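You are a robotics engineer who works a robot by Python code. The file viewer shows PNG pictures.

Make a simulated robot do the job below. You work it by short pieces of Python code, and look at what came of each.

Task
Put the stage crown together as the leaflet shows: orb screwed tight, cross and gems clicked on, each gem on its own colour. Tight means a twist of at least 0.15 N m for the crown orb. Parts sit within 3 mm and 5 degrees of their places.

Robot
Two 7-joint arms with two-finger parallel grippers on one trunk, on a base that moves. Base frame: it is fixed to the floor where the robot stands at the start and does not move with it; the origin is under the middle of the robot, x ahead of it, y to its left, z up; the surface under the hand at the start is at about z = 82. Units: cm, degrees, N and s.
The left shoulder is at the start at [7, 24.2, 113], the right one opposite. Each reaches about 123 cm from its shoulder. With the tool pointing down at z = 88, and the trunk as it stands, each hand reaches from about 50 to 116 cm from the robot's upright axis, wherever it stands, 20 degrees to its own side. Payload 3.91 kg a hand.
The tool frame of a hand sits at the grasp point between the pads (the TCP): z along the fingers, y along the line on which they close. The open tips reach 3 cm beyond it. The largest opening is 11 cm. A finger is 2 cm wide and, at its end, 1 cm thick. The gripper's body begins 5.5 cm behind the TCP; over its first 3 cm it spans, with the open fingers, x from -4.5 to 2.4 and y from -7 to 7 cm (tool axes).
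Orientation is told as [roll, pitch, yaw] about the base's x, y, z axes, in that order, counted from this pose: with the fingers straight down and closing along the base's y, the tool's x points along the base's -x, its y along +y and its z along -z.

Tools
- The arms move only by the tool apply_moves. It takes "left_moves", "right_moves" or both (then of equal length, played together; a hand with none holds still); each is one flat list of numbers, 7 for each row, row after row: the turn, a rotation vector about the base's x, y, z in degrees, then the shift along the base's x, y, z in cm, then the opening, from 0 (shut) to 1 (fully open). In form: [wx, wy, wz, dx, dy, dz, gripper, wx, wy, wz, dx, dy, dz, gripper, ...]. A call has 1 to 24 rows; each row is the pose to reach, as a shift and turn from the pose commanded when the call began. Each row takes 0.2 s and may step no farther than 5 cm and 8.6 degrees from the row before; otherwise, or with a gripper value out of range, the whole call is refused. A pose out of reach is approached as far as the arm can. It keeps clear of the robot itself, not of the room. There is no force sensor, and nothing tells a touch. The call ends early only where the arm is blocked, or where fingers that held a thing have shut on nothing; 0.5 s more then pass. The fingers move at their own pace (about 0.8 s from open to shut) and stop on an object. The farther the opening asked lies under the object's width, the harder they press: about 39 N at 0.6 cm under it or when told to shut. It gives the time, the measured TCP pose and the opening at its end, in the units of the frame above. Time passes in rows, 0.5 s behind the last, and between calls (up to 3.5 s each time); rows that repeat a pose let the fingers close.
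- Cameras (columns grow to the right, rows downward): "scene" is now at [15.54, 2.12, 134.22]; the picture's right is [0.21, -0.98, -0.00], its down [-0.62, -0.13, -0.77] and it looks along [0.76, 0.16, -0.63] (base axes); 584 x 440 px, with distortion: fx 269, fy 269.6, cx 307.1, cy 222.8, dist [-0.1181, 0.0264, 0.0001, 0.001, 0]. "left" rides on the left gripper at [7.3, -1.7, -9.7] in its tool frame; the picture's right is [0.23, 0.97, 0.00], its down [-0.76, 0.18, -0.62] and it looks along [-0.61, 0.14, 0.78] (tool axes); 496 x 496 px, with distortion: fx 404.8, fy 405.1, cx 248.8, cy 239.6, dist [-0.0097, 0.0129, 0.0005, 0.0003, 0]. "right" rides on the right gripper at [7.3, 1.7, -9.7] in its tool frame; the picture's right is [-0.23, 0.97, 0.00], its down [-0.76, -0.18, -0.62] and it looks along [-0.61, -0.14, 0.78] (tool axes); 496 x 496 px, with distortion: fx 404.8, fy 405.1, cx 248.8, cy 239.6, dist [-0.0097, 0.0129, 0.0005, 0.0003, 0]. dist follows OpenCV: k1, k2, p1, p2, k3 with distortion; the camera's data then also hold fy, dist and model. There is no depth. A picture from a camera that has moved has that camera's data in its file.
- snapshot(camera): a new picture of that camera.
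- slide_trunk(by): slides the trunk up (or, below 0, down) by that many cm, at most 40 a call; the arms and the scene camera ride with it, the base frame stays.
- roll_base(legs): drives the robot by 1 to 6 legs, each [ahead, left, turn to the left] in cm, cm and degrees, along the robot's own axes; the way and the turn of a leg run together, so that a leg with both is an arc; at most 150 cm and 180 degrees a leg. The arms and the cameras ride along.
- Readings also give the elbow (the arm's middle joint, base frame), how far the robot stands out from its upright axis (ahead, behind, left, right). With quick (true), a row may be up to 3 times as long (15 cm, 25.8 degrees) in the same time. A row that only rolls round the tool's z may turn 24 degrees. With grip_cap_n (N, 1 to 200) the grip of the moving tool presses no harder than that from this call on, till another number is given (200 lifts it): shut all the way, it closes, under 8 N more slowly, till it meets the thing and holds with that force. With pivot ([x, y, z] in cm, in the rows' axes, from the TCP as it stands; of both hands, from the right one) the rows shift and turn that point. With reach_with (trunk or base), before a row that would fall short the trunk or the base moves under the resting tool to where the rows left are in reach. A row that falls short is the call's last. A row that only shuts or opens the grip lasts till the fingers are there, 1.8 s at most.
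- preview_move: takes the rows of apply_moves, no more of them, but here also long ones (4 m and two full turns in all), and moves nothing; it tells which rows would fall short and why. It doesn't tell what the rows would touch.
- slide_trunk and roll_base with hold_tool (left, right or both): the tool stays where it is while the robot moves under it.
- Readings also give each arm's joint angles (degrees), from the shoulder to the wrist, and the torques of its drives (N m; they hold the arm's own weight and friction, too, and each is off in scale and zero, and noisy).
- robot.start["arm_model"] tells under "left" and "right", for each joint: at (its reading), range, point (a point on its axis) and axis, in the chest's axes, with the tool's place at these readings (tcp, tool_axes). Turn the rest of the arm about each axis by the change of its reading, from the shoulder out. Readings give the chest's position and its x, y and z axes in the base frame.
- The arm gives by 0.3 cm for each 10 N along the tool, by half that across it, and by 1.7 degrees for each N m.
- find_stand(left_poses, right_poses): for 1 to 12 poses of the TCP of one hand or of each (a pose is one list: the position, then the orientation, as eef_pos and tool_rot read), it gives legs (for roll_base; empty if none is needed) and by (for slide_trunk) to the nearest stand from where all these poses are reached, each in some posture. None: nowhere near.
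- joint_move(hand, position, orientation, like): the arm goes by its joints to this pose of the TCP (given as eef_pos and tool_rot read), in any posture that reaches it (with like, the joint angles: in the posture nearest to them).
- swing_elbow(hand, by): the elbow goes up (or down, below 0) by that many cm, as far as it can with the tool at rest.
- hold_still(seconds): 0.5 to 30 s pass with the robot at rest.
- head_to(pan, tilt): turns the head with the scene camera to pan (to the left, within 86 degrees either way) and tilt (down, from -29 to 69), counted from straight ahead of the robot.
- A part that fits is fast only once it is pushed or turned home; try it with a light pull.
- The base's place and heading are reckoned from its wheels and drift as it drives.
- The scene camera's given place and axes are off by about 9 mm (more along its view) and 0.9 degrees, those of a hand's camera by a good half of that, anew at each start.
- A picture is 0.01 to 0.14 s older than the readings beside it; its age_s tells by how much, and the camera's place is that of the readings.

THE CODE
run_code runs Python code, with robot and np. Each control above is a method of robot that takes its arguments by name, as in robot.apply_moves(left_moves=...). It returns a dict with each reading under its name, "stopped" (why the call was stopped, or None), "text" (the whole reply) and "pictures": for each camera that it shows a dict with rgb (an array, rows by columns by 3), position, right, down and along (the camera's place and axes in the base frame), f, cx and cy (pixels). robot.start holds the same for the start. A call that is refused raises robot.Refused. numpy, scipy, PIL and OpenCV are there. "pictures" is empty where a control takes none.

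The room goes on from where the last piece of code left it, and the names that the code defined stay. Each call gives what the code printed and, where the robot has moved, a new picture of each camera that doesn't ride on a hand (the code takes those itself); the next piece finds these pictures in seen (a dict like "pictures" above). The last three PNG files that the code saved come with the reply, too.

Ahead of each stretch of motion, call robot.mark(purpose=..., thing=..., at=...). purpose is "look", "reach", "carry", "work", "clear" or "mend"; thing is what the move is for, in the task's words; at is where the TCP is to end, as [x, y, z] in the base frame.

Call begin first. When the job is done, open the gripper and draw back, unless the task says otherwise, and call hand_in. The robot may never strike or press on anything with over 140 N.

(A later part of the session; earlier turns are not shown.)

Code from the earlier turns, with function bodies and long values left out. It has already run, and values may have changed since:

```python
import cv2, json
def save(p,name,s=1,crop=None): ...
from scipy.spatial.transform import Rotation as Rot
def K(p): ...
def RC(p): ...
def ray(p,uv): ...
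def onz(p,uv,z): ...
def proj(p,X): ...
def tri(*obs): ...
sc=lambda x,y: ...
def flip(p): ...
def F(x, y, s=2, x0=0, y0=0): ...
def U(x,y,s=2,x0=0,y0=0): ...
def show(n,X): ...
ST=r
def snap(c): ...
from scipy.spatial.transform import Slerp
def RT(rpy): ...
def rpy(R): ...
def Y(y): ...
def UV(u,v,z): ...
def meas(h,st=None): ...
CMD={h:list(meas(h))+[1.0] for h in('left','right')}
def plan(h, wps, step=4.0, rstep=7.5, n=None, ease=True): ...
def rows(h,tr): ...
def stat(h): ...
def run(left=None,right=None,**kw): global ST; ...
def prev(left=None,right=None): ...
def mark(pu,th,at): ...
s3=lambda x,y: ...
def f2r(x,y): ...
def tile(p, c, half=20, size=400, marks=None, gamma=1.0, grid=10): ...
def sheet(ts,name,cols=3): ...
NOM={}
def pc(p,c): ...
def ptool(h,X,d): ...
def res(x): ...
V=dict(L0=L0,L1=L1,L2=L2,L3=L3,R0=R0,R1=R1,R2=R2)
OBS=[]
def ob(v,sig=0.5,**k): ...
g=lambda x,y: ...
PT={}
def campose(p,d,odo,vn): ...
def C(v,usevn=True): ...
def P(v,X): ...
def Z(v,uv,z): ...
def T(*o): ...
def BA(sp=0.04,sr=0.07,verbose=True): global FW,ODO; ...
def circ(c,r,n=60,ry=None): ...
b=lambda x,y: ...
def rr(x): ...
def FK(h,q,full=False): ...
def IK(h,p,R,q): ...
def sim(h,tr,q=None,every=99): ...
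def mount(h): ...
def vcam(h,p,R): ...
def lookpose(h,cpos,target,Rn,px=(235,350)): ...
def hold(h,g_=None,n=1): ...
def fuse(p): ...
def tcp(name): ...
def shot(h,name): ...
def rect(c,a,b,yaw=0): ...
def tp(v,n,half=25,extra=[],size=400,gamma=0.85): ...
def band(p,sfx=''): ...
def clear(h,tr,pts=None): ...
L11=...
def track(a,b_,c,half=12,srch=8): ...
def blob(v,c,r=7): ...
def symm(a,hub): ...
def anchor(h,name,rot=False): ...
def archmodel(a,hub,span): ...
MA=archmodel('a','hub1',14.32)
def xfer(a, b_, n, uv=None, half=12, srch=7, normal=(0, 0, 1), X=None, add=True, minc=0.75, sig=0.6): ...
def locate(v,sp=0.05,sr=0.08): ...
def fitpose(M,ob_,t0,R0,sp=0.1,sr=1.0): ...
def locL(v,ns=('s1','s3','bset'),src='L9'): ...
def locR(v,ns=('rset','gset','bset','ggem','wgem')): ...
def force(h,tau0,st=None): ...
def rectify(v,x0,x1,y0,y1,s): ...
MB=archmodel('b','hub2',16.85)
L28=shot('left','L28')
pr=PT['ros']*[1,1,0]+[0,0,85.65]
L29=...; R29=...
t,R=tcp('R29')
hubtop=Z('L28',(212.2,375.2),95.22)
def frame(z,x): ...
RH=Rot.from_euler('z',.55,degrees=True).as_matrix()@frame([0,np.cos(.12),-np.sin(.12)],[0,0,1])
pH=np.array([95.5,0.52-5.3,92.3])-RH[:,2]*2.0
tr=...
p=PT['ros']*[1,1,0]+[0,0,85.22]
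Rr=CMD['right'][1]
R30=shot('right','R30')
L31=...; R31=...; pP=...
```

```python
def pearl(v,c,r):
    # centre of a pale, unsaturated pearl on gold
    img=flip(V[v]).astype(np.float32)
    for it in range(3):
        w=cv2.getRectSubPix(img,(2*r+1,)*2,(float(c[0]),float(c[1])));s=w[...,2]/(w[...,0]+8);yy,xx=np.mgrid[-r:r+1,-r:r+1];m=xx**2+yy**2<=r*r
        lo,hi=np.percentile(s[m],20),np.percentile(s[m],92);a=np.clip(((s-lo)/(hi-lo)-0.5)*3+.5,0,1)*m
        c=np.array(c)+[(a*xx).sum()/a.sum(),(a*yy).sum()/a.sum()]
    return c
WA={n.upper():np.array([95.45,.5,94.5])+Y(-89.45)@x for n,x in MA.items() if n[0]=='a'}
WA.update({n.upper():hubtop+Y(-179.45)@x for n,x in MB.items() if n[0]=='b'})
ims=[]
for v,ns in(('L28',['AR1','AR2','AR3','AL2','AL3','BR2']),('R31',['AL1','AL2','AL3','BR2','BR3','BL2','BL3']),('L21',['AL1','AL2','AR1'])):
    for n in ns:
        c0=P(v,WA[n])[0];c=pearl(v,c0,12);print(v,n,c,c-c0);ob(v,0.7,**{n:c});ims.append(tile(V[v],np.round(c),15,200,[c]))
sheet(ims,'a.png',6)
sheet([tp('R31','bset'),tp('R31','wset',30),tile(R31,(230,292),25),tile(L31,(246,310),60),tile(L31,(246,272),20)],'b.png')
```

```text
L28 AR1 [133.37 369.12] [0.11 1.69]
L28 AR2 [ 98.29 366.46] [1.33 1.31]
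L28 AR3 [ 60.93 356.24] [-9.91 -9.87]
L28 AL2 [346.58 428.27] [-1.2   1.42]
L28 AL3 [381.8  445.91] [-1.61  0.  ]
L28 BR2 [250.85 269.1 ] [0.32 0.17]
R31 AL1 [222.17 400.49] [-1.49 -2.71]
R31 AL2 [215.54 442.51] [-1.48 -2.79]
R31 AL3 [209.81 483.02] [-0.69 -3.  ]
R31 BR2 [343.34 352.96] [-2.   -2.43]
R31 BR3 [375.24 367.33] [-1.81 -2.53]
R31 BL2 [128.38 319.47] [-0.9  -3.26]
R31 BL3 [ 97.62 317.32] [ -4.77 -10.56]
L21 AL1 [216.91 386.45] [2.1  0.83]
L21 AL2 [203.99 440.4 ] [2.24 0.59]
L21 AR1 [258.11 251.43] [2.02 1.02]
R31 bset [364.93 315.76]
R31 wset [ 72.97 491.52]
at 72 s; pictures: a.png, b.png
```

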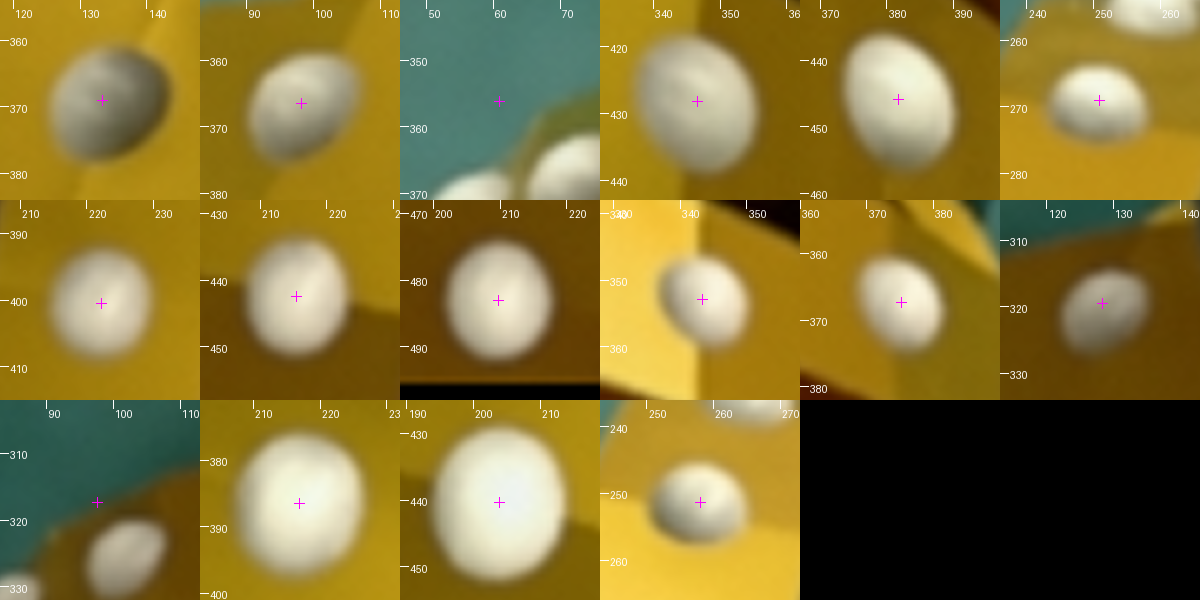

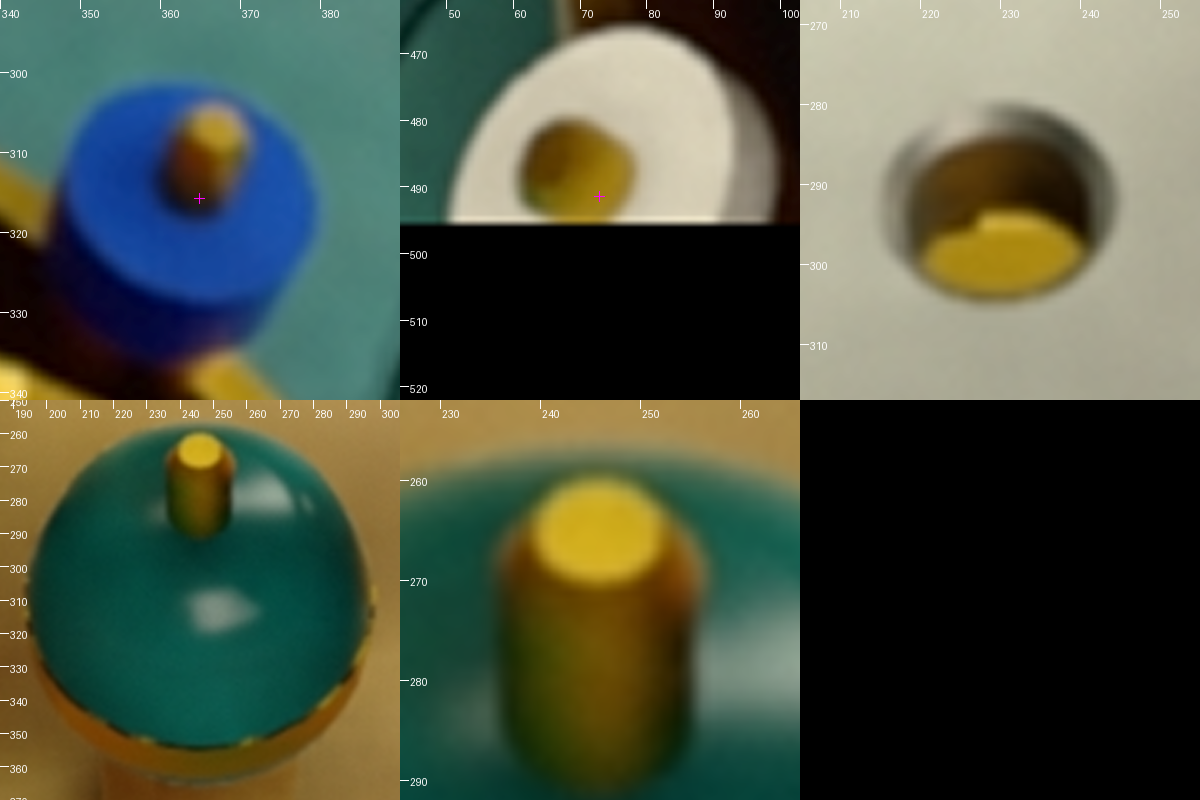

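```python
OBS[:]=[o for o in OBS if (o[0],o[1]) not in(('L28','AR3'),('R31','BL3'))]
ob('R31',0.7,BL3=(102.3,325.4),bset=(364.1,314.5));ob('R31',1.2,wset=(71.5,489.5))
ob('L31',otip=(245.8,265.0));ob('L31',0.8,orb=(246.0,309.0))
BA(0.05,0.08,verbose=['otip','orb','s1','s3','AL1','AL2','AL3','AR1','BR2'])
def obsA(v,a): return [(v,a+n[1:],uv) for vv,n,uv,sg in OBS if vv==v and n[0]==a.upper() and n[1] in 'LR' and len(n)==3]
tb,Rb=fitpose(MB,obsA('R31','b')+obsA('L28','b')+[('L28','hub',np.array((212.2,375.2)))],hubtop,Y(-179.45),.1,.4);print('B',tb,rpy(Rb))
ta,Ra=fitpose(MA,obsA('R31','a')+obsA('L28','a'),np.array([95.45,.5,94.5]),Y(-89.45),.1,.4);print('A',ta,rpy(Ra))
t,R=tcp('R31');print(t,rpy(R));rh=Z('R31',(229.8,291.9),t[2]-(85.28-82.82));HR=R.T@(rh-t);print(rh,HR)
t,R=tcp('L31');print(R.T@(PT['orb']-t),R.T@(PT['otip']-t))
```

```text
s1 [103.93   0.62  86.41] +- [0.03 0.02 0.04]
s3 [87.03  0.46 86.41] +- [0.02 0.02 0.04]
otip [88.19 62.18 89.54] +- [0.04 0.04 0.07]
orb [88.21 62.16 87.15] +- [0.04 0.04 0.08]
AR1 [95.46 -2.23 94.  ] +- [0.03 0.06 0.08]
AL2 [95.4   4.49 93.44] +- [0.02 0.03 0.07]
AL3 [95.4   5.72 92.7 ] +- [0.03 0.03 0.09]
BR2 [90.94  0.44 94.3 ] +- [0.05 0.04 0.09]
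AL1 [95.51  2.87 93.33] +- [0.1  0.23 0.66]
DC [-0.27 -0.01  0.14 -0.75  0.24 -0.51 -0.64 -0.26 -0.62  0.2   0.27  0.37] 
sd [0.02 0.02 0.04 0.06 0.06 0.05 0.02 0.02 0.05 0.06 0.08 0.07] [0.97 0.07] [0.43 0.31 0.11] chi2 146.2827560155375 dof 378
  big left 2 [0.04 1.16]
  big R1 s3 [0.09 2.04]
fit [-0.   -0.03  0.01 -0.1   0.06 -0.16] +- [0.01 0.01 0.02 0.36 0.23 0.15] res [ 0.91  0.1   0.61  0.49  0.08  0.77 -0.99 -0.55 -0.48  0.01 -0.42  0.42]
B [95.53  0.45 95.23] [   0.1    -0.06 -179.61]
fit [-0.   -0.04 -0.09  0.14  0.26 -0.04] +- [0.01 0.01 0.02 0.26 0.37 0.13] res [ 0.52  0.56  0.55  0.09 -0.65 -0.03  0.33 -0.28 -1.12  0.21 -0.1  -0.87  0.39  1.  ]
A [95.45  0.46 94.41] [ -0.26   0.14 -89.49]
[95.56  0.29 99.69] [ -0.12   0.21 -66.79]
[95.6   0.19 97.23] [-0.12  0.    2.46]
[ 0.12 -0.23  2.08] [ 0.14 -0.22 -0.31]
at 72 s; pictures: none, as the robot has not moved
```

```python
for n,x in MA.items():
    if n[0]=='a':PT[n.upper()]=ta+Ra@x
for n,x in MB.items():
    if n[0]=='b':PT[n.upper()]=tb+Rb@x
hub=np.array([95.5,.455,95.23])
tauR=ST['right_joint torques']
anchor('right','R31');p0=CMD['right'][0].copy();Rr=CMD['right'][1];d=hub+[0,0,.8]-rh
run(right=[(p0+d*[1,1,.4],Rr,0),(p0+d*[1,1,.75],Rr,0),(p0+d+[0,0,.1],Rr,0)]);print(force('right',tauR))
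R32=shot('right','R32')
def locP(v,ns,r=12):
    for n in ns:
        c0=P(v,PT[n])[0];c=pearl(v,c0,r)
        if np.linalg.norm(c-c0)<7: ob(v,0.7,**{n:c})
        else: print('skip',n,c-c0)
    locate(v)
locP('R32',['AL1','AL2','AL3','BR2','BR3','BL2'])
t,R=tcp('R32');print(t+R@HR-hub-[0,0,.8]);save(flip(R32),'r.png',2)
```

```text
right pos [95.41  0.47 98.73] rot [0.0, 0.1, -66.7] gap 3.62 | cmd [95.46  0.56 98.59] [  0.     0.   -66.95] 
   q [54.6, 36.4, -72.9, 101.3, -118.6, 89.9, -72.1] tau [40.67, 10.55, 14.75, 3.33, -0.55, 0.02, -0.32] elb [54.65, -29.8, 119.81]
[ 0.71 -0.77  0.09]
R32 tcp [95.4   0.52 98.77] [ -0.02   0.11 -66.78]
skip BL2 [  5.26 -13.45]
R32 vn [-0.02  0.06 -0.07  0.06  0.01 -0.01] res [ 0.32  0.7   0.76 -0.01 -0.36 -0.54 -0.36  0.54 -0.35  0.35] tcp [95.38  0.59 98.69] [ -0.01   0.17 -66.79]
[-0.07  0.03  0.2 ]
at 73 s; pictures: scene, r.png
```

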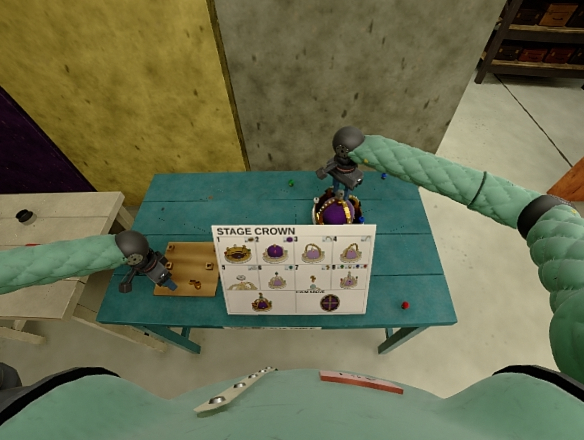

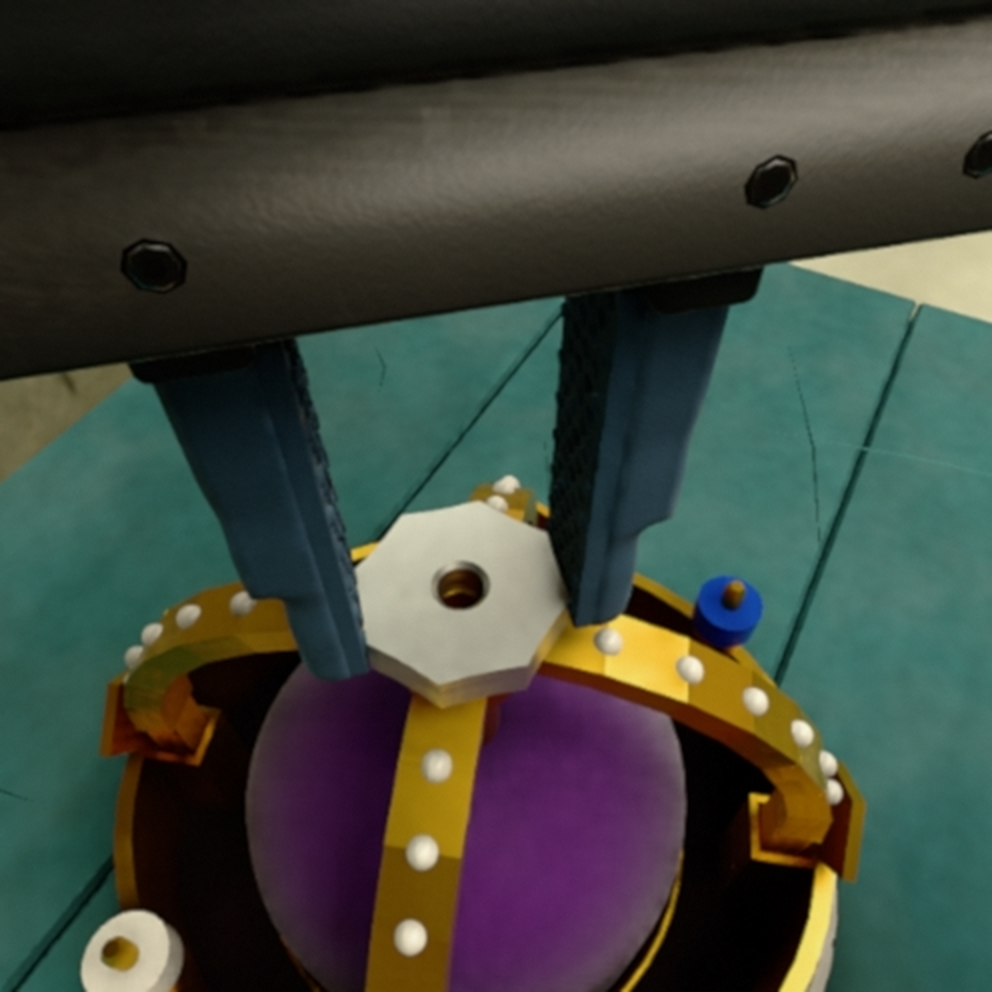

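```python
p=CMD['right'][0]+[.04,-.02,-.24]
run(right=[(p,Rr,0)]);print(force('right',tauR))
R33=shot('right','R33');locP('R33',['AL1','AL2','AL3','BR2','BR3'])
t,R=tcp('R33');e=t+R@HR-hub-[0,0,.8];print(e)
if np.linalg.norm(e[:2])<0.12 and e[2]<0.1:
    mark('clear','rosette',p+[0,-2,3])
    run(right=hold('right',0.5))
    R34=shot('right','R34');locP('R34',['AL1','AL2','AL3','BR2','BR3'])
    d,_=track('R33','R34',(229.8,291.9),16);print(d,Z('R34',d+(229.8,291.9),96.03));save(flip(R34),'r.png',2)
```

```text
right pos [95.44  0.47 98.72] rot [-0.1, 0.0, -66.7] gap 3.62 | cmd [95.5   0.54 98.35] [  0.     0.   -66.95] 
   q [54.6, 36.4, -72.9, 101.1, -118.6, 89.9, -72.1] tau [36.73, 11.59, 11.25, 1.39, -0.62, -0.11, -0.14] elb [54.95, -29.61, 119.91]
[ 0.04 -0.56  7.41]
R33 tcp [95.43  0.52 98.76] [ -0.12   0.05 -66.78]
R33 vn [-0.06  0.07 -0.08  0.07  0.03 -0.03] res [ 0.53  0.58  0.92 -0.12 -0.43 -0.56 -0.21  0.71 -0.35  0.63] tcp [95.36  0.59 98.67] [ -0.12   0.12 -66.81]
[-0.1   0.03  0.18]
at 74 s; pictures: scene
```

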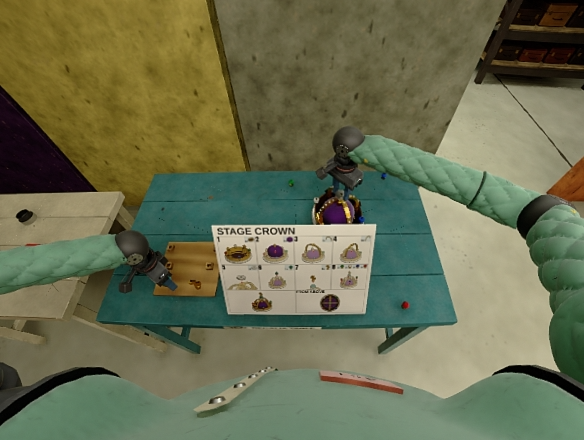

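```python
p=CMD['right'][0]+[0,0,.2];mark('clear','rosette',p+[0,-2,3])
anchor('left','L31');t,R=tcp('L31');pl=t+R@np.array([.12,-.22,0]);Rl=CMD['left'][1]
run(right=[(p,Rr,0),(p,Rr,0.5)],left=[(pl,Rl,CMD['left'][2]),(pl,Rl,0)])
R34=shot('right','R34');locP('R34',['AL1','AL2','AL3','BR2','BR3'])
d,_=track('R33','R34',(229.8,291.9),16);print(d,Z('R34',d+(229.8,291.9),96.15));save(flip(R34),'r.png',2)
L34=shot('left','L34');save(flip(L34),'l.png',2)
```

```text
left pos [88.25 62.11 89.38] rot [0.1, 0.0, -55.0] gap 3.29 | cmd [88.21 62.17 89.23] [  0.   0. -55.] 
   q [45.8, 78.2, -89.4, 122.8, 55.5, -60.4, 18.2] tau [14.16, 31.79, 6.16, 5.1, 0.28, -0.21, -0.24] elb [72.04, 101.83, 135.38]
right pos [95.52  0.58 98.51] rot [-0.2, 0.0, -66.7] gap 5.56 | cmd [95.5   0.54 98.55] [  0.     0.   -66.95] 
   q [54.6, 36.2, -73.0, 101.0, -118.6, 89.9, -72.1] tau [41.1, 9.81, 14.55, 2.32, -0.63, 0.06, -0.15] elb [54.75, -29.52, 119.37]
R34 tcp [95.6  0.6 98.5] [ -0.16   0.04 -66.74]
R34 vn [-0.11  0.06 -0.06  0.06  0.06 -0.04] res [ 0.62  0.38  0.82 -0.   -0.33 -0.39  0.    0.22 -0.18  0.87] tcp [95.47  0.66 98.43] [ -0.2    0.11 -66.78]
[ 2.76 -4.21] [95.42  0.47 96.15]
L34 tcp [88.22 62.11 89.27] [  0.06  -0.02 -54.99]
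at 75 s; pictures: scene, r.png, l.png
```

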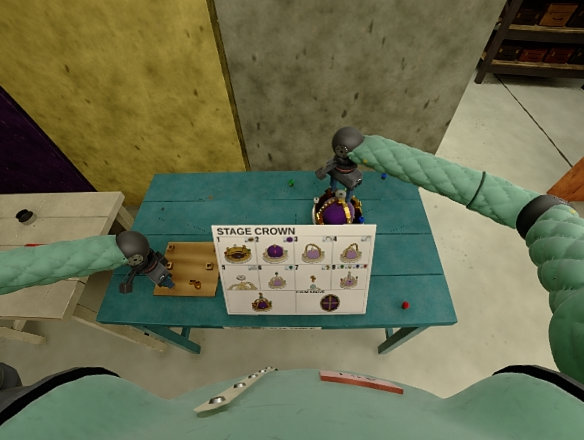

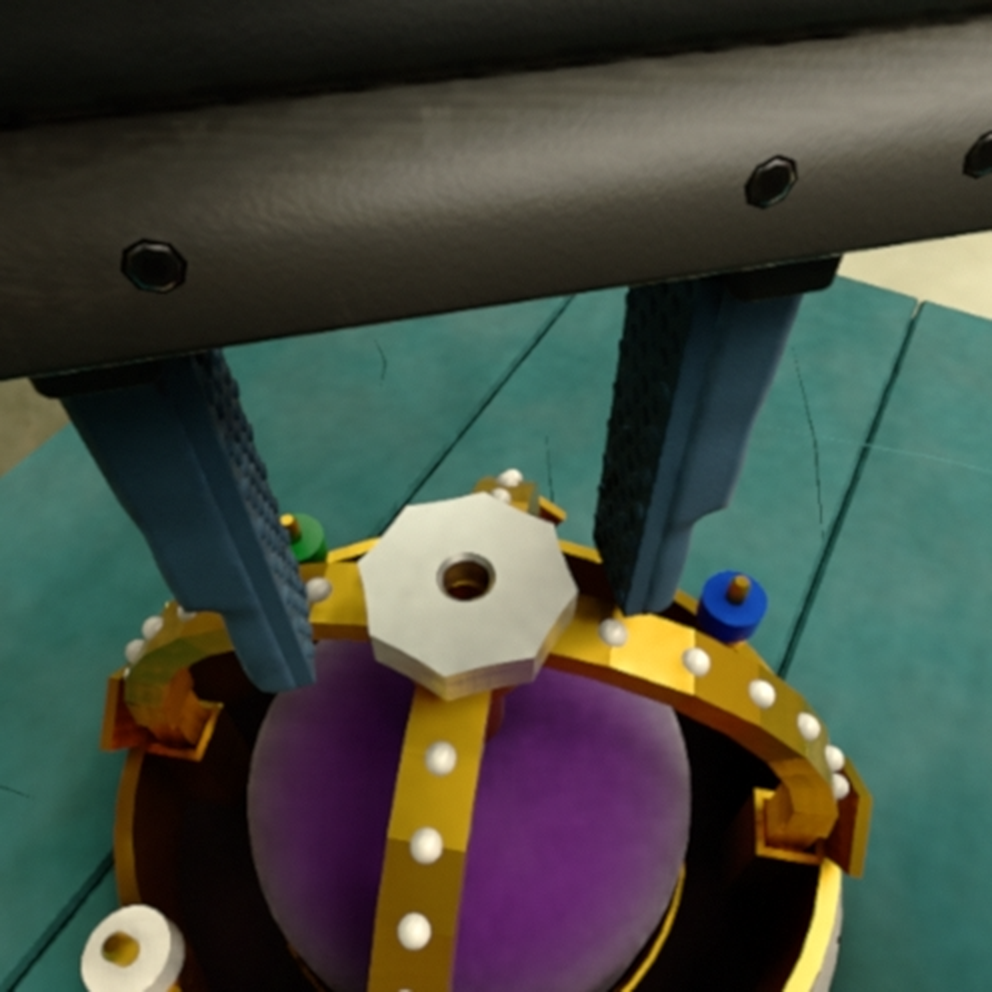

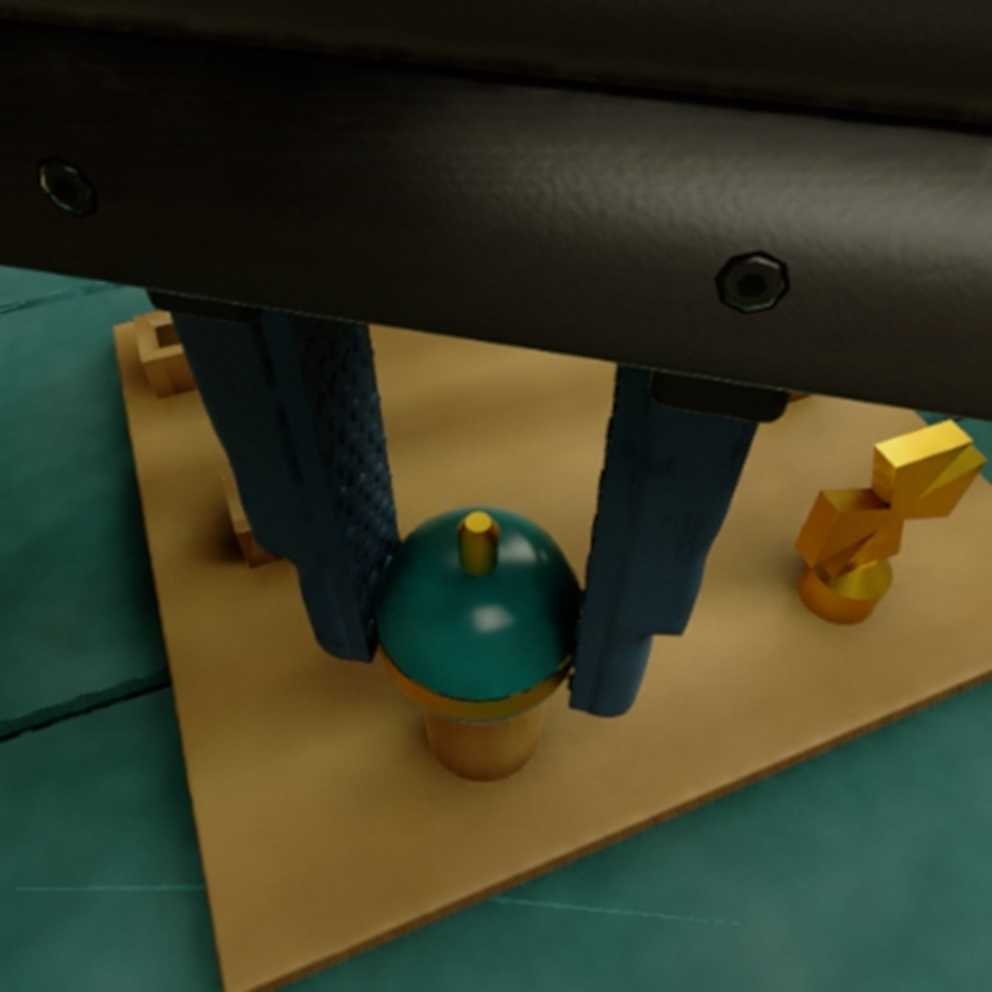

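```python
def crowncloud(cross=False,orb=False,gems=(),skipA=False):
    c=(PT['s1']+PT['s3'])/2*[1,1,0];pts=[circ(c+[0,0,86.4],9.6,48,8.4),circ(c+[0,0,83.7],10.8,48,9.6)]
    for r_,z in((5.9,86),(5.3,88),(4,89.6),(2,90.4)):pts.append(circ(c+[0,0,z],r_,24))
    a=np.linspace(0,np.pi,30)
    for w in(-.7,.7):
        pts.append(c+np.c_[8.9*np.cos(a),w+0*a,87.5+7.8*np.sin(a)])
        if not skipA:pts.append(c+np.c_[w+0*a,7.7*np.cos(a),87.5+7.1*np.sin(a)])
    pts.append(circ(c+[0,0,96.2],2.05,16))
    for n in('wset','bset','gset','rset'):
        pts+=[circ(PT[n],1,8),[PT[n]+[0,0,.9]]]
        if n[0] in gems:pts+=[circ(PT[n]+[0,0,1.7],1.15,8),[PT[n]+[0,0,2.7]]]
    for d in([9.5,0],[-9.5,0],[0,8.3],[0,-8.3]):pts.append([c+[*d,89]])
    if orb:pts+=[circ(c+[0,0,98],1.7,12),[c+[0,0,100.4]]]
    if cross:pts+=[c+np.array([[0,y,z] for y in(-2.1,0,2.1) for z in(101.5,103,104.5)]),[c+[0,0,105.6]]]
    return np.vstack(pts)
def handcloud(h,p,R,g_):
    w=g_*5.5+1.6
    X=[[x,y,z] for x in(-1,1) for y in(-w,w) for z in(-5,-1,3)]+[[x,y,z] for x in(-4.5,-1,2.5) for y in(-7,-3,0,3,7) for z in(-5.5,-9,-13)]
    X+=[NOM[h][0]+[1,0,-1.3]+3*np.array(d) for d in np.vstack([np.eye(3),-np.eye(3)])]+[np.array([0,0,-19])+6*d for d in np.vstack([np.eye(3),-np.eye(3)])]
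    return p+np.array(X)@R.T
def apart(trL,trR):
    N=max(len(trL),len(trR));o=[]
    for i in range(N):
        a=handcloud('left',*trL[min(i,len(trL)-1)]);b_=handcloud('right',*trR[min(i,len(trR)-1)]);o.append(np.linalg.norm(a[:,None]-b_[None],axis=2).min())
    print('hands apart',np.round(o,0));return min(o)
def chain(h,*segs):
    sv=list(CMD[h]);tr=[]
    for wps,kw in segs: tr+=plan(h,wps,**kw);CMD[h]=list(tr[-1])
    CMD[h]=sv;return tr
anchor('right','R34');p0=CMD['right'][0].copy()
pH=np.array([95.5,0.46-5.3,92.35])-RH[:,2]*2.0
sl=Slerp([0,1],Rot.from_matrix([Rr,RH]))
trR=plan('right',[(p0+[0,0,2.5],None,None),(p0+[0,-6,2.8],sl(.3).as_matrix(),.45),(pH+[0,-3.5,2],sl(.93).as_matrix(),.4),(pH,RH,None)],step=3)
clear('right',trR);clear('right',trR[1:],crowncloud(skipA=True))
p0=CMD['left'][0].copy();pe=np.array([95.45,.46,103.7])
trL=chain('left',([(p0+[0,0,4],None,None)],dict(step=2)),([(p0+[1.5,-.5,9],Y(-50),None),(UV(79,84,104),Y(-30),None),(UV(90,64,107),Y(5),None),(pe+[1,4,3],Y(60),None),(pe,Y(66),None)],dict(step=3.8)))
m=clear('left',trL);print(len(trL),len(trR));a=apart(trL,trR)
mark('carry','crown orb',pe-[0,0,3])
if m.min()>2 and a>4:
    run(left=trL,right=trR)
    L35=shot('left','L35');R35=shot('right','R35');save(flip(L35),'l.png',2);save(R35,'r.png',2)
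```

```text
right clear fingers/body/cam/wrist/fore/upper [17.09 13.92 13.87 17.61 10.81 25.87] q [  34.   32.  -45.   66.  -50.   88. -102.]
right clear fingers/body/cam/wrist/fore/upper [ 1.54  5.01 12.98 12.87 12.86 39.49] q [  34.   32.  -45.   66.  -50.   88. -102.]
left clear fingers/body/cam/wrist/fore/upper [15.93 11.46  9.78 14.93  3.79  5.68] q [ 59.  14. -75.  90.  60. -96. 156.]
25 14
hands apart [44. 46. 49. 52. 55. 56. 55. 54. 53. 51. 49. 47. 43. 39. 35. 32. 30. 27. 23. 20. 17. 15. 13. 10.  8.]
left pos [ 95.42   0.33 103.78] rot [0.3, -0.2, 65.7] gap 3.29 | cmd [ 95.45   0.46 103.7 ] [ 0.  0. 66.] 
   q [60.0, 15.2, -75.0, 92.7, 60.9, -96.9, 156.9] tau [35.77, -1.84, 9.72, 6.14, 0.33, -0.17, -0.27] elb [92.15, 50.62, 119.33]
right pos [95.33 -6.86 92.59] rot [1.1, 83.0, -88.2] gap 4.33 | cmd [95.52 -6.83 92.59] [  0.    83.12 -89.45] 
   q [33.3, 32.9, -44.9, 69.5, -50.7, 86.8, -100.8] tau [37.79, 19.55, 10.96, 5.92, 0.48, 0.07, -0.19] elb [46.18, -24.28, 107.41]
L35 tcp [ 95.42   0.32 103.7 ] [ 0.21 -0.2  65.72]
R35 tcp [95.37 -6.96 92.65] [  0.6   83.07 -88.78]
at 82 s; pictures: scene, l.png, r.png
```

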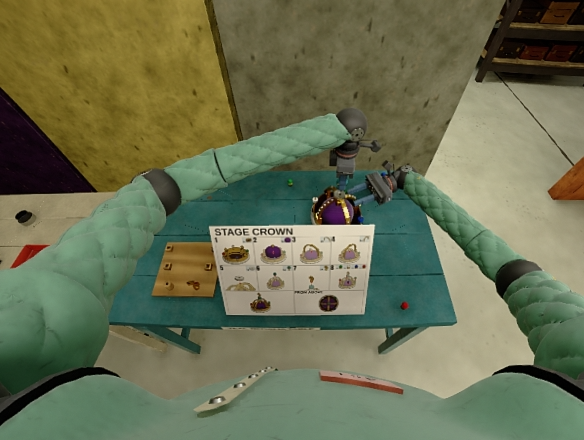

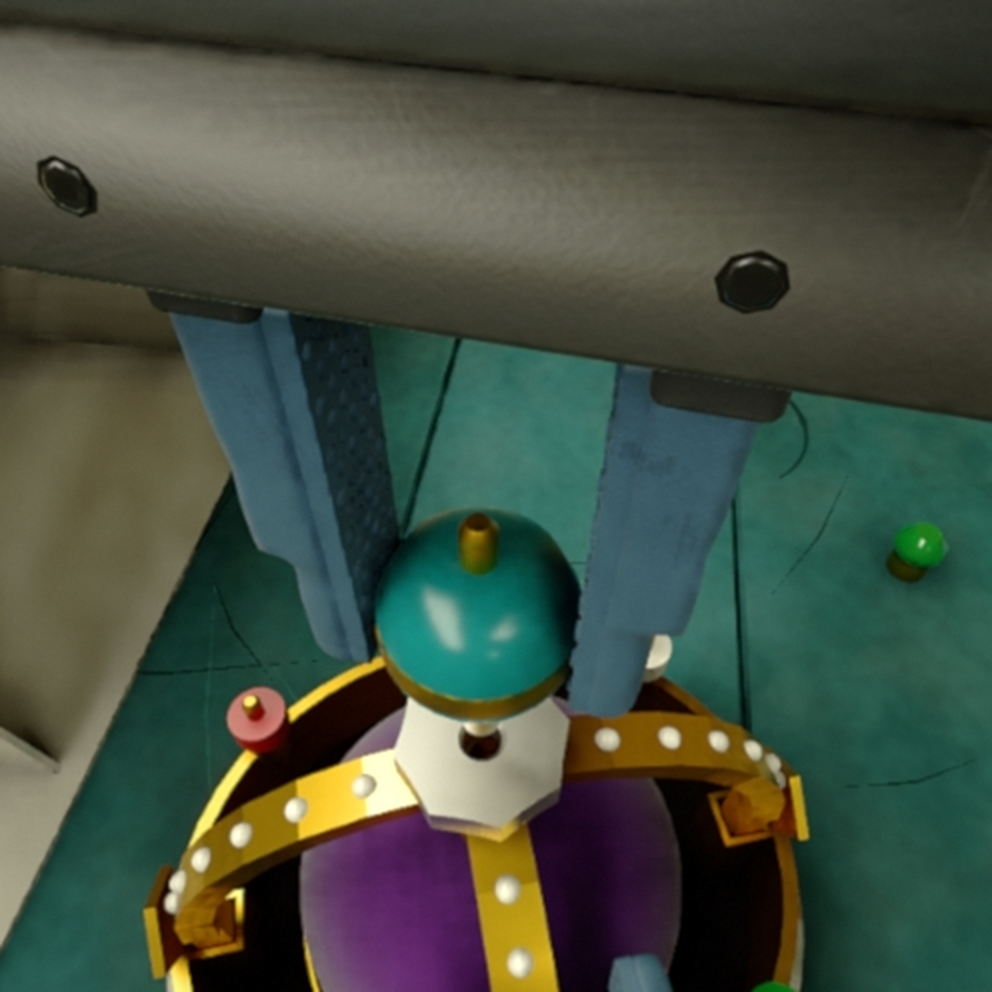

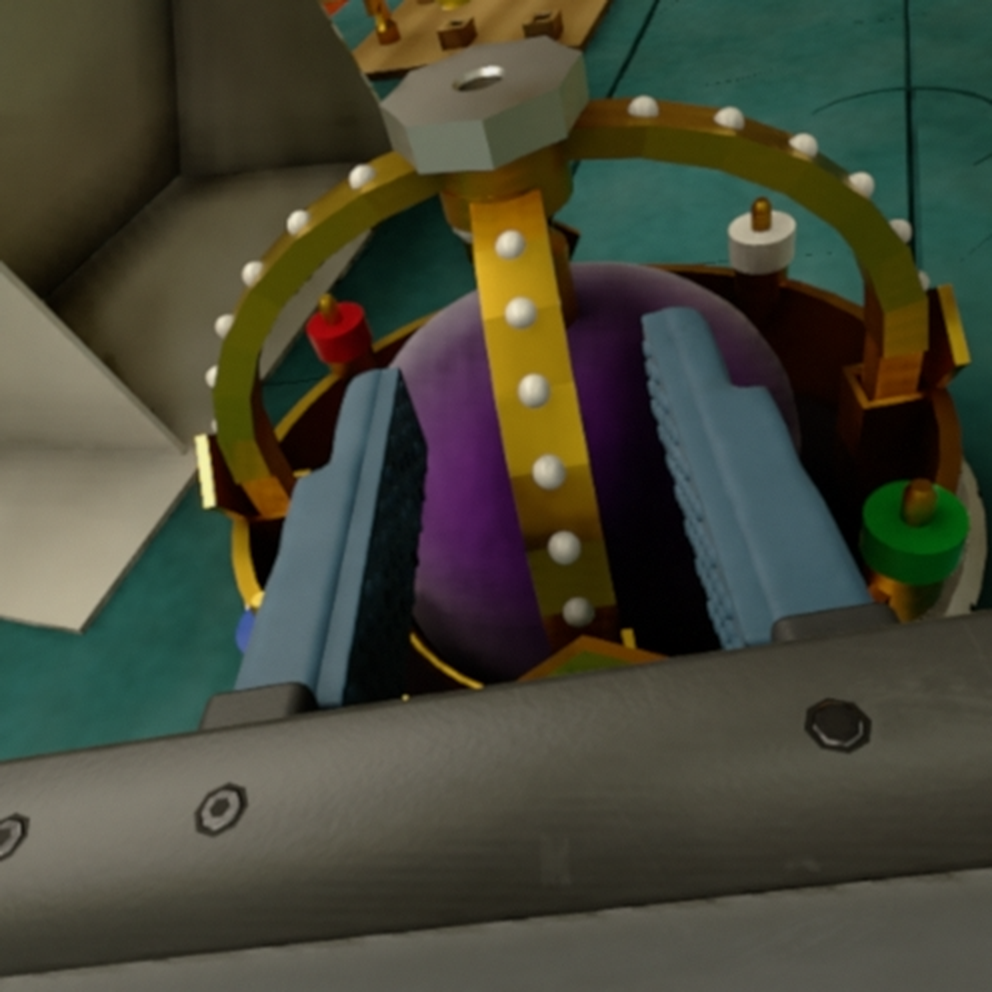

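```python
locP('R35',['AR1','AR2','AR3','AR4'],14);locP('L35',['AR1','AR2','BR2','BL1','BL2'],10)
t,R=tcp('L35')
ax=[t+R@[0.0,0,z] for z in(5.5,6,6.5,7)]
sheet([tile(L35,(240,368),25,600,list(P('L35',ax+[[95.42,.47,96.15]])),gamma=.8),tile(R35,(258,465),35,600,list(P('R35',ax+[[95.42,.47,96.15]])),gamma=.8),tile(L35,(239,305),60,600,gamma=.8),tile(L34,(239,305),60,600,gamma=.8)],'a.png',2)
sheet([tp('R35','wset'),tp('R35','rset'),tp('R35','gset',35),tp('L35','rset'),tp('L35','ggem')],'b.png')
```

```text
R35 vn [ 0.   -0.04 -0.1  -0.08 -0.   -0.01] res [-0.77 -1.09 -0.56 -0.74  0.75  0.17  0.27  0.63] tcp [95.37 -7.01 92.53] [  0.6   82.99 -88.79]
L35 vn [ 0.02 -0.01  0.04  0.01 -0.02 -0.03] res [-0.11  0.13  0.03  0.79 -0.72 -0.95  0.62 -0.05  0.53 -0.3 ] tcp [ 95.45   0.31 103.75] [ 0.2  -0.21 65.69]
R35 wset [115.19 382.38]
R35 rset [328.4  335.76]
R35 gset [ 38.16 238.39]
L35 rset [126.82 355.41]
L35 ggem [459.13 270.43]
at 82 s; pictures: a.png, b.png
```

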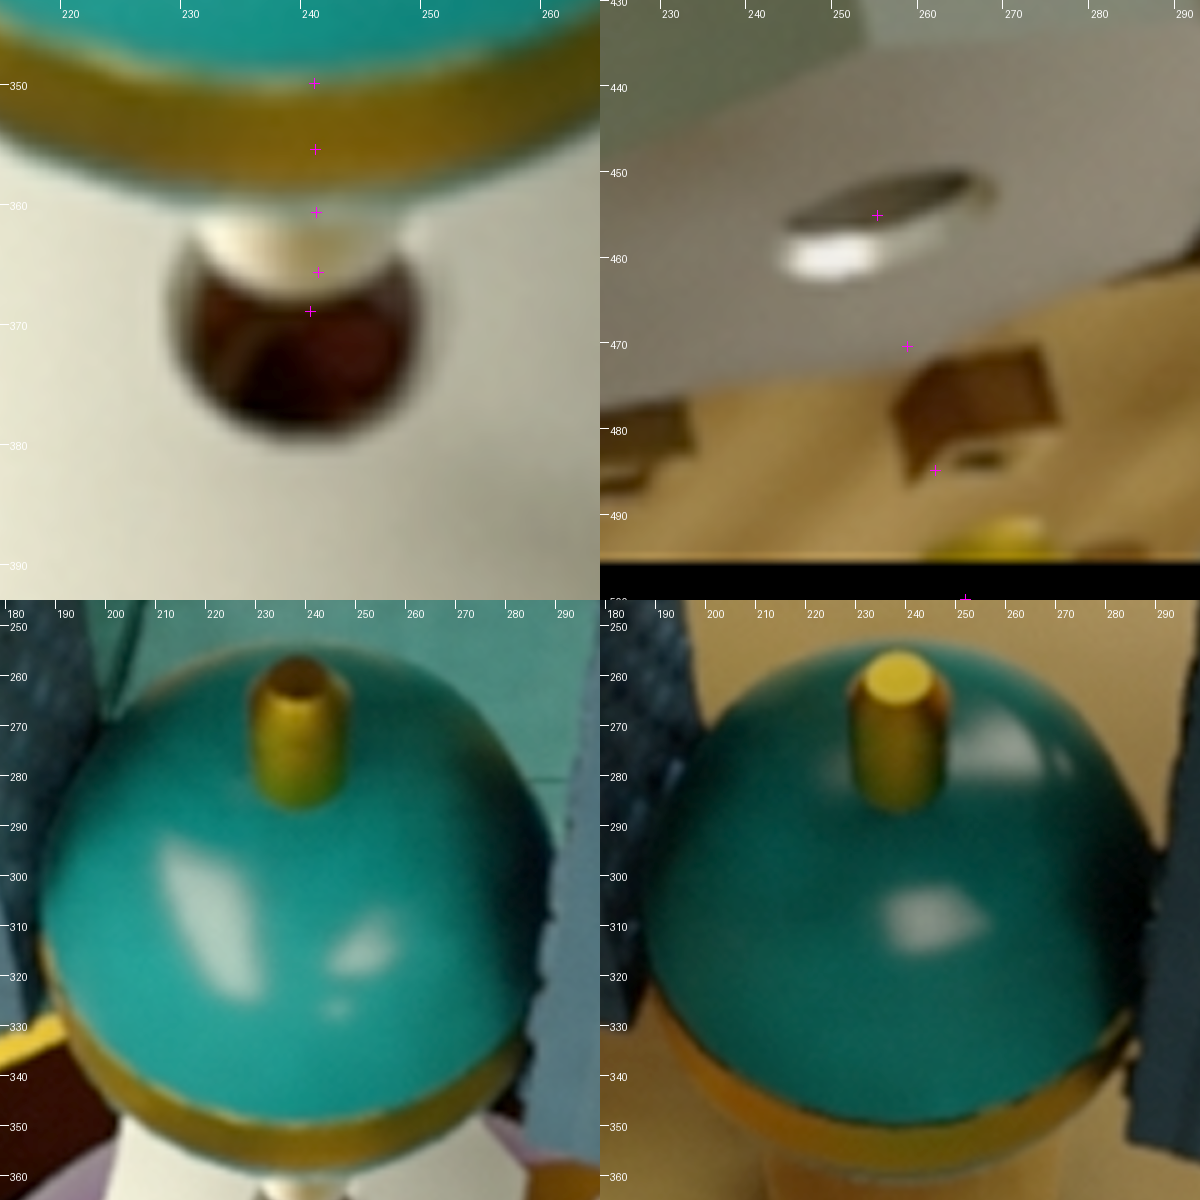

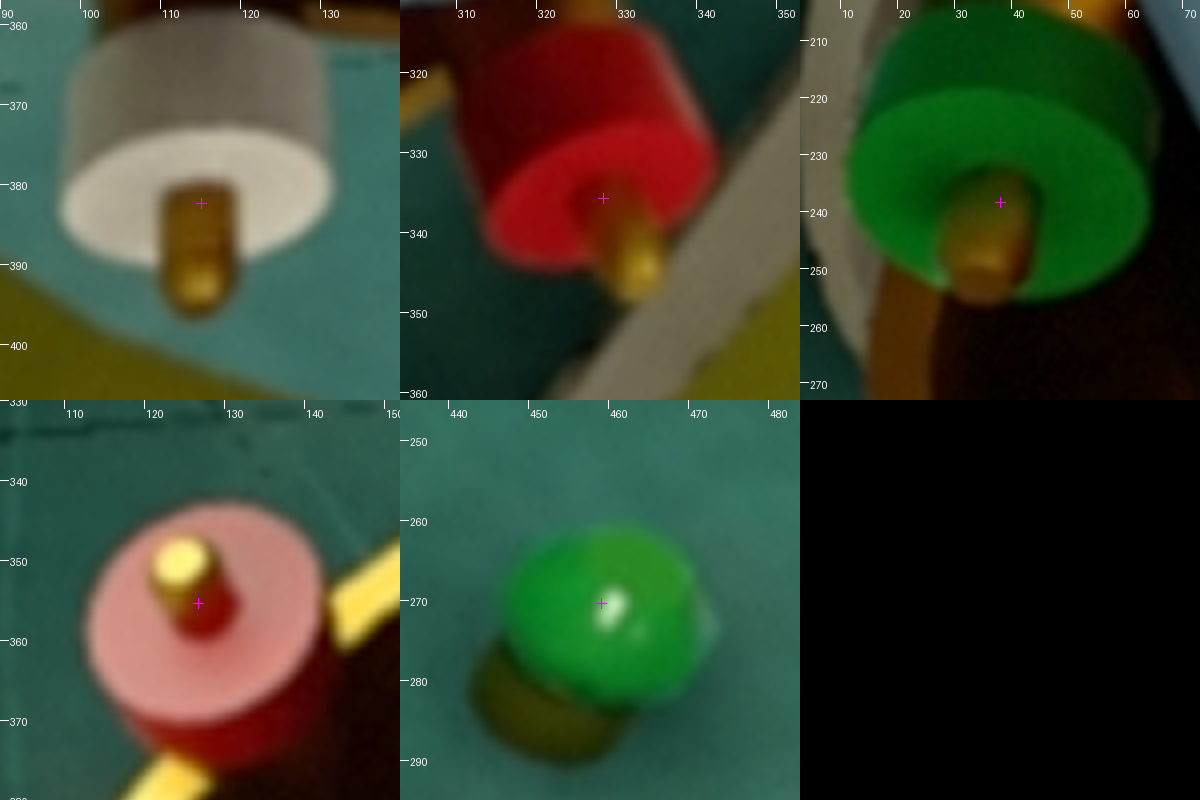

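```python
ob('R35',wset=(114.6,381.8),rset=(328.2,335.7),gset=(37.6,237.4),rhole=(256.8,456.3))
ob('L35',rset=(127.5,356.0),ggem=(460.0,271.3),rhole=(240.7,368.3))
keep={n:PT[n].copy() for n in PT if n[0] in 'AB'}
BA(0.05,0.08,verbose=['rhole','wset','rset','gset','bset','s1','s3','AR1','AR2','ggem']);PT.update(keep)
tip=T(('L35',(240.2,359.6)),('R35',(268.5,494.0)));print(tip);tip=tip[0]
t,R=tcp('L35');print(t,rpy(R),'tip in tool',R.T@(tip-t),'orb',R.T@(Z('L35',(238.3,304.6),t[2]-2.1)-t),'pin',R.T@(Z('L35',(238.7,261),t[2]+.29)-t))
t,R=tcp('R35');print([R.T@(PT[n]-t) for n in('AR2','AR3','AR4')],Rot.from_matrix(R@RH.T).as_rotvec(degrees=True))
```

```text
wset [102.23   6.46  88.13] +- [0.02 0.02 0.03]
rset [88.62  6.34 88.14] +- [0.02 0.02 0.03]
s1 [103.94   0.61  86.44] +- [0.03 0.02 0.04]
s3 [87.05  0.45 86.44] +- [0.02 0.02 0.04]
gset [102.35  -5.28  88.11] +- [0.03 0.02 0.03]
ggem [117.61  11.51  83.82] +- [0.04 0.04 0.05]
bset [88.76 -5.4  88.12] +- [0.02 0.02 0.03]
AR1 [95.47 -2.18 94.13] +- [0.02 0.02 0.03]
AR2 [95.48 -3.54 93.54] +- [0.02 0.03 0.04]
rhole [95.39  0.5  96.25] +- [0.02 0.04 0.04]
DC [-0.27 -0.01  0.12 -0.76  0.24 -0.51 -0.65 -0.27 -0.63  0.16  0.28  0.37] 
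sd [0.02 0.02 0.04 0.06 0.05 0.05 0.02 0.02 0.04 0.06 0.06 0.06] [0.97 0.07] [0.42 0.31 0.11] chi2 175.1064399419198 dof 428
  big left 2 [0.02 1.34]
  big R1 s3 [0.07 2.02]
(array([95.32,  0.25, 97.67]), array([0.02, 0.02]))
[ 95.43   0.35 103.75] [ 0.21 -0.25 65.74] tip in tool [0.16 0.03 6.08] orb [0.01 0.07 2.1 ] pin [ 0.02  0.02 -0.29]
[array([1.3 , 0.15, 3.26]), array([0.38, 0.12, 2.13]), array([-0.75,  0.13,  1.23])] [-0.12 -0.07  0.09]
at 82 s; pictures: none, as the robot has not moved
```

```python
tau0=ST['left_joint torques']
anchor('left','L35');p0=CMD['left'][0].copy();Rl=CMD['left'][1]
anchor('right','R35');pr=CMD['right'][0]+RH[:,1]*0.13
run(left=[(p0+[.05,.14,-z],Rl,0) for z in(.6,1.25)],right=[(pr,RH,.4)])
L36=shot('left','L36');R36=shot('right','R36')
def locR2(v):
    for n in('wset','rset','gset'):
        uv=[o[2] for o in OBS if o[0]=='R35' and o[1]==n][0];d,c=track('R35',v,uv,18,12)
        if c>.8:ob(v,**{n:uv+d})
        else:print('lost',n,d,c)
    locate(v)
locR2('R36');locP('L36',['AR1','AR2','BR2','BL1','BL2'],10)
t,R=tcp('L36');print(t+R@[.1,.03,6.08])
t,R=tcp('R36');print([R.T@(PT[n]-t) for n in('AR2','AR3','AR4')])
def side(v,name='r.png'): save(V[v],name,6,(150,0,340,150))
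side('R36')
```

```text
left pos [ 95.69   0.44 102.58] rot [0.3, -0.2, 65.7] gap 3.29 | cmd [ 95.48   0.49 102.5 ] [ 0.  0. 66.] 
   q [59.3, 15.3, -75.3, 92.0, 60.2, -96.1, 156.2] tau [35.38, -2.51, 9.36, 6.53, 0.22, -0.12, -0.26] elb [92.02, 50.96, 118.79]
right pos [95.69 -6.73 92.45] rot [0.9, 83.0, -88.4] gap 4.33 | cmd [95.51 -6.98 92.58] [ -0.    83.12 -89.45] 
   q [33.5, 32.6, -45.0, 69.0, -50.8, 87.0, -100.9] tau [38.11, 19.65, 10.35, 5.67, 0.4, 0.18, -0.03] elb [46.39, -24.3, 107.49]
L36 tcp [ 95.71   0.48 102.53] [ 0.28 -0.16 65.73]
R36 tcp [95.69 -6.83 92.48] [  0.85  83.05 -88.55]
R36 vn [-0.03 -0.09 -0.   -0.03  0.03  0.04] res [ 0.01  0.31  1.02 -0.14 -0.43 -0.67] tcp [95.65 -6.92 92.48] [  0.59  83.01 -88.77]
skip BL1 [ -0.06 -11.58]
L36 vn [ 0.   -0.01  0.01 -0.01  0.01 -0.02] res [-0.06  0.12 -0.08  0.45 -0.04 -0.81  0.22  0.24] tcp [ 95.71   0.47 102.54] [ 0.28 -0.15 65.71]
[95.62  0.42 96.46]
[array([ 1.4 , -0.12,  3.18]), array([ 0.47, -0.15,  2.06]), array([-0.66, -0.14,  1.15])]
at 83 s; pictures: scene, r.png
```

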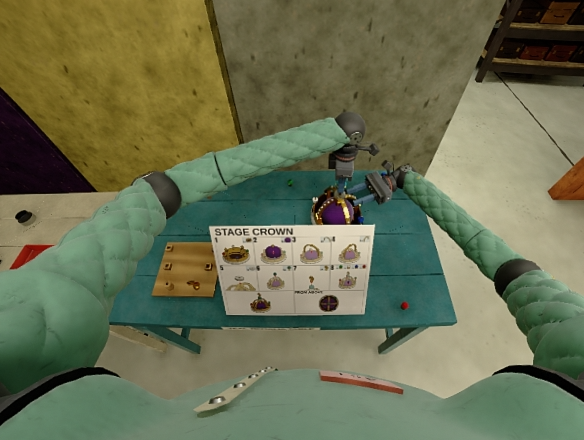

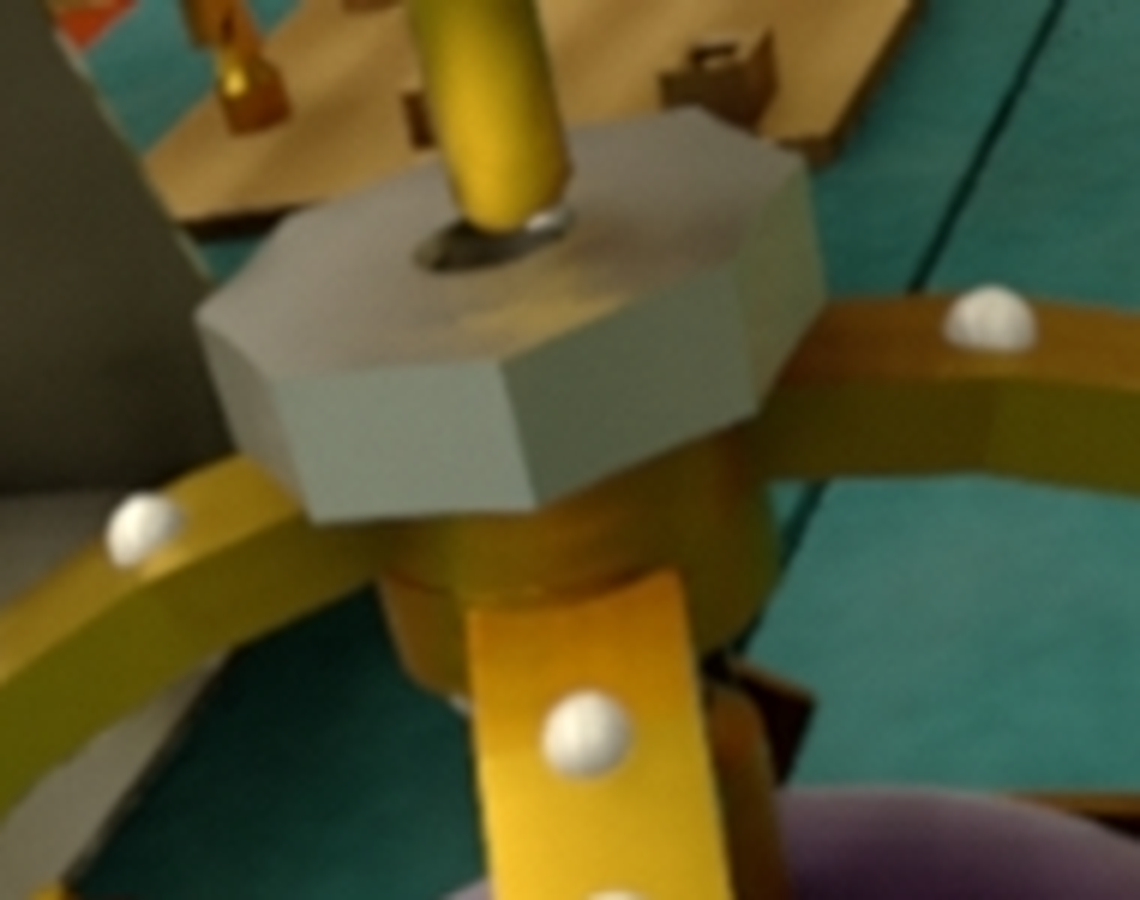

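```python
anchor('left','L36');p0=CMD['left'][0].copy()
anchor('right','R36');pr=CMD['right'][0]-RH[:,1]*0.13
run(left=[(p0+[-.13,.04,-z],Rl,0) for z in(.15,.6,1.1,1.5,1.8)],right=[(pr,RH,.4)]);print(force('left',tau0))
L37=shot('left','L37');R37=shot('right','R37')
locR2('R37');locP('L37',['AR1','AR2','BR2','BL2'],10)
t,R=tcp('L37');print(t+R@[.1,.03,6.08],track('L35','L37',(238.7,272),14))
t,R=tcp('R37');print([R.T@(PT[n]-t) for n in('AR2','AR3','AR4')])
side('R37');save(flip(L37),'l.png',2)
```

```text
left pos [ 95.32   0.38 100.66] rot [0.2, -0.2, 65.7] gap 3.29 | cmd [ 95.58   0.51 100.74] [ 0.  0. 66.] 
   q [58.2, 15.1, -75.8, 91.3, 59.0, -95.0, 155.9] tau [35.17, -3.03, 9.42, 6.8, 0.38, -0.16, -0.28] elb [91.48, 50.88, 118.14]
right pos [95.58 -6.96 92.6 ] rot [1.1, 83.0, -88.1] gap 4.33 | cmd [95.52 -6.92 92.48] [ -0.    83.12 -89.45] 
   q [33.4, 32.8, -44.9, 69.1, -50.7, 87.0, -100.9] tau [38.05, 19.48, 8.54, 6.81, 0.44, 0.19, -0.26] elb [46.32, -24.28, 107.41]
[ 0.92  0.32 -0.06]
L37 tcp [ 95.37   0.43 100.56] [ 0.17 -0.17 65.71]
R37 tcp [95.62 -7.02 92.61] [  0.92  83.07 -88.35]
R37 vn [-0.07  0.   -0.05 -0.04  0.03  0.02] res [-0.31  0.06 -0.23 -0.36  0.77 -0.19] tcp [95.54 -7.03 92.55] [  0.62  83.04 -88.62]
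L37 vn [ 0.06  0.03  0.03  0.03 -0.04 -0.1 ] res [-1.69  0.95 -1.37  1.55  2.43 -2.43  1.59 -0.85] tcp [ 95.46   0.46 100.59] [ 0.15 -0.21 65.61]
[95.38  0.41 94.51] (array([-0.12, -0.05]), np.float32(0.9944548))
[array([ 1.34, -0.  ,  3.3 ]), array([ 0.41, -0.04,  2.17]), array([-0.72, -0.03,  1.27])]
at 85 s; pictures: scene, r.png, l.png
```

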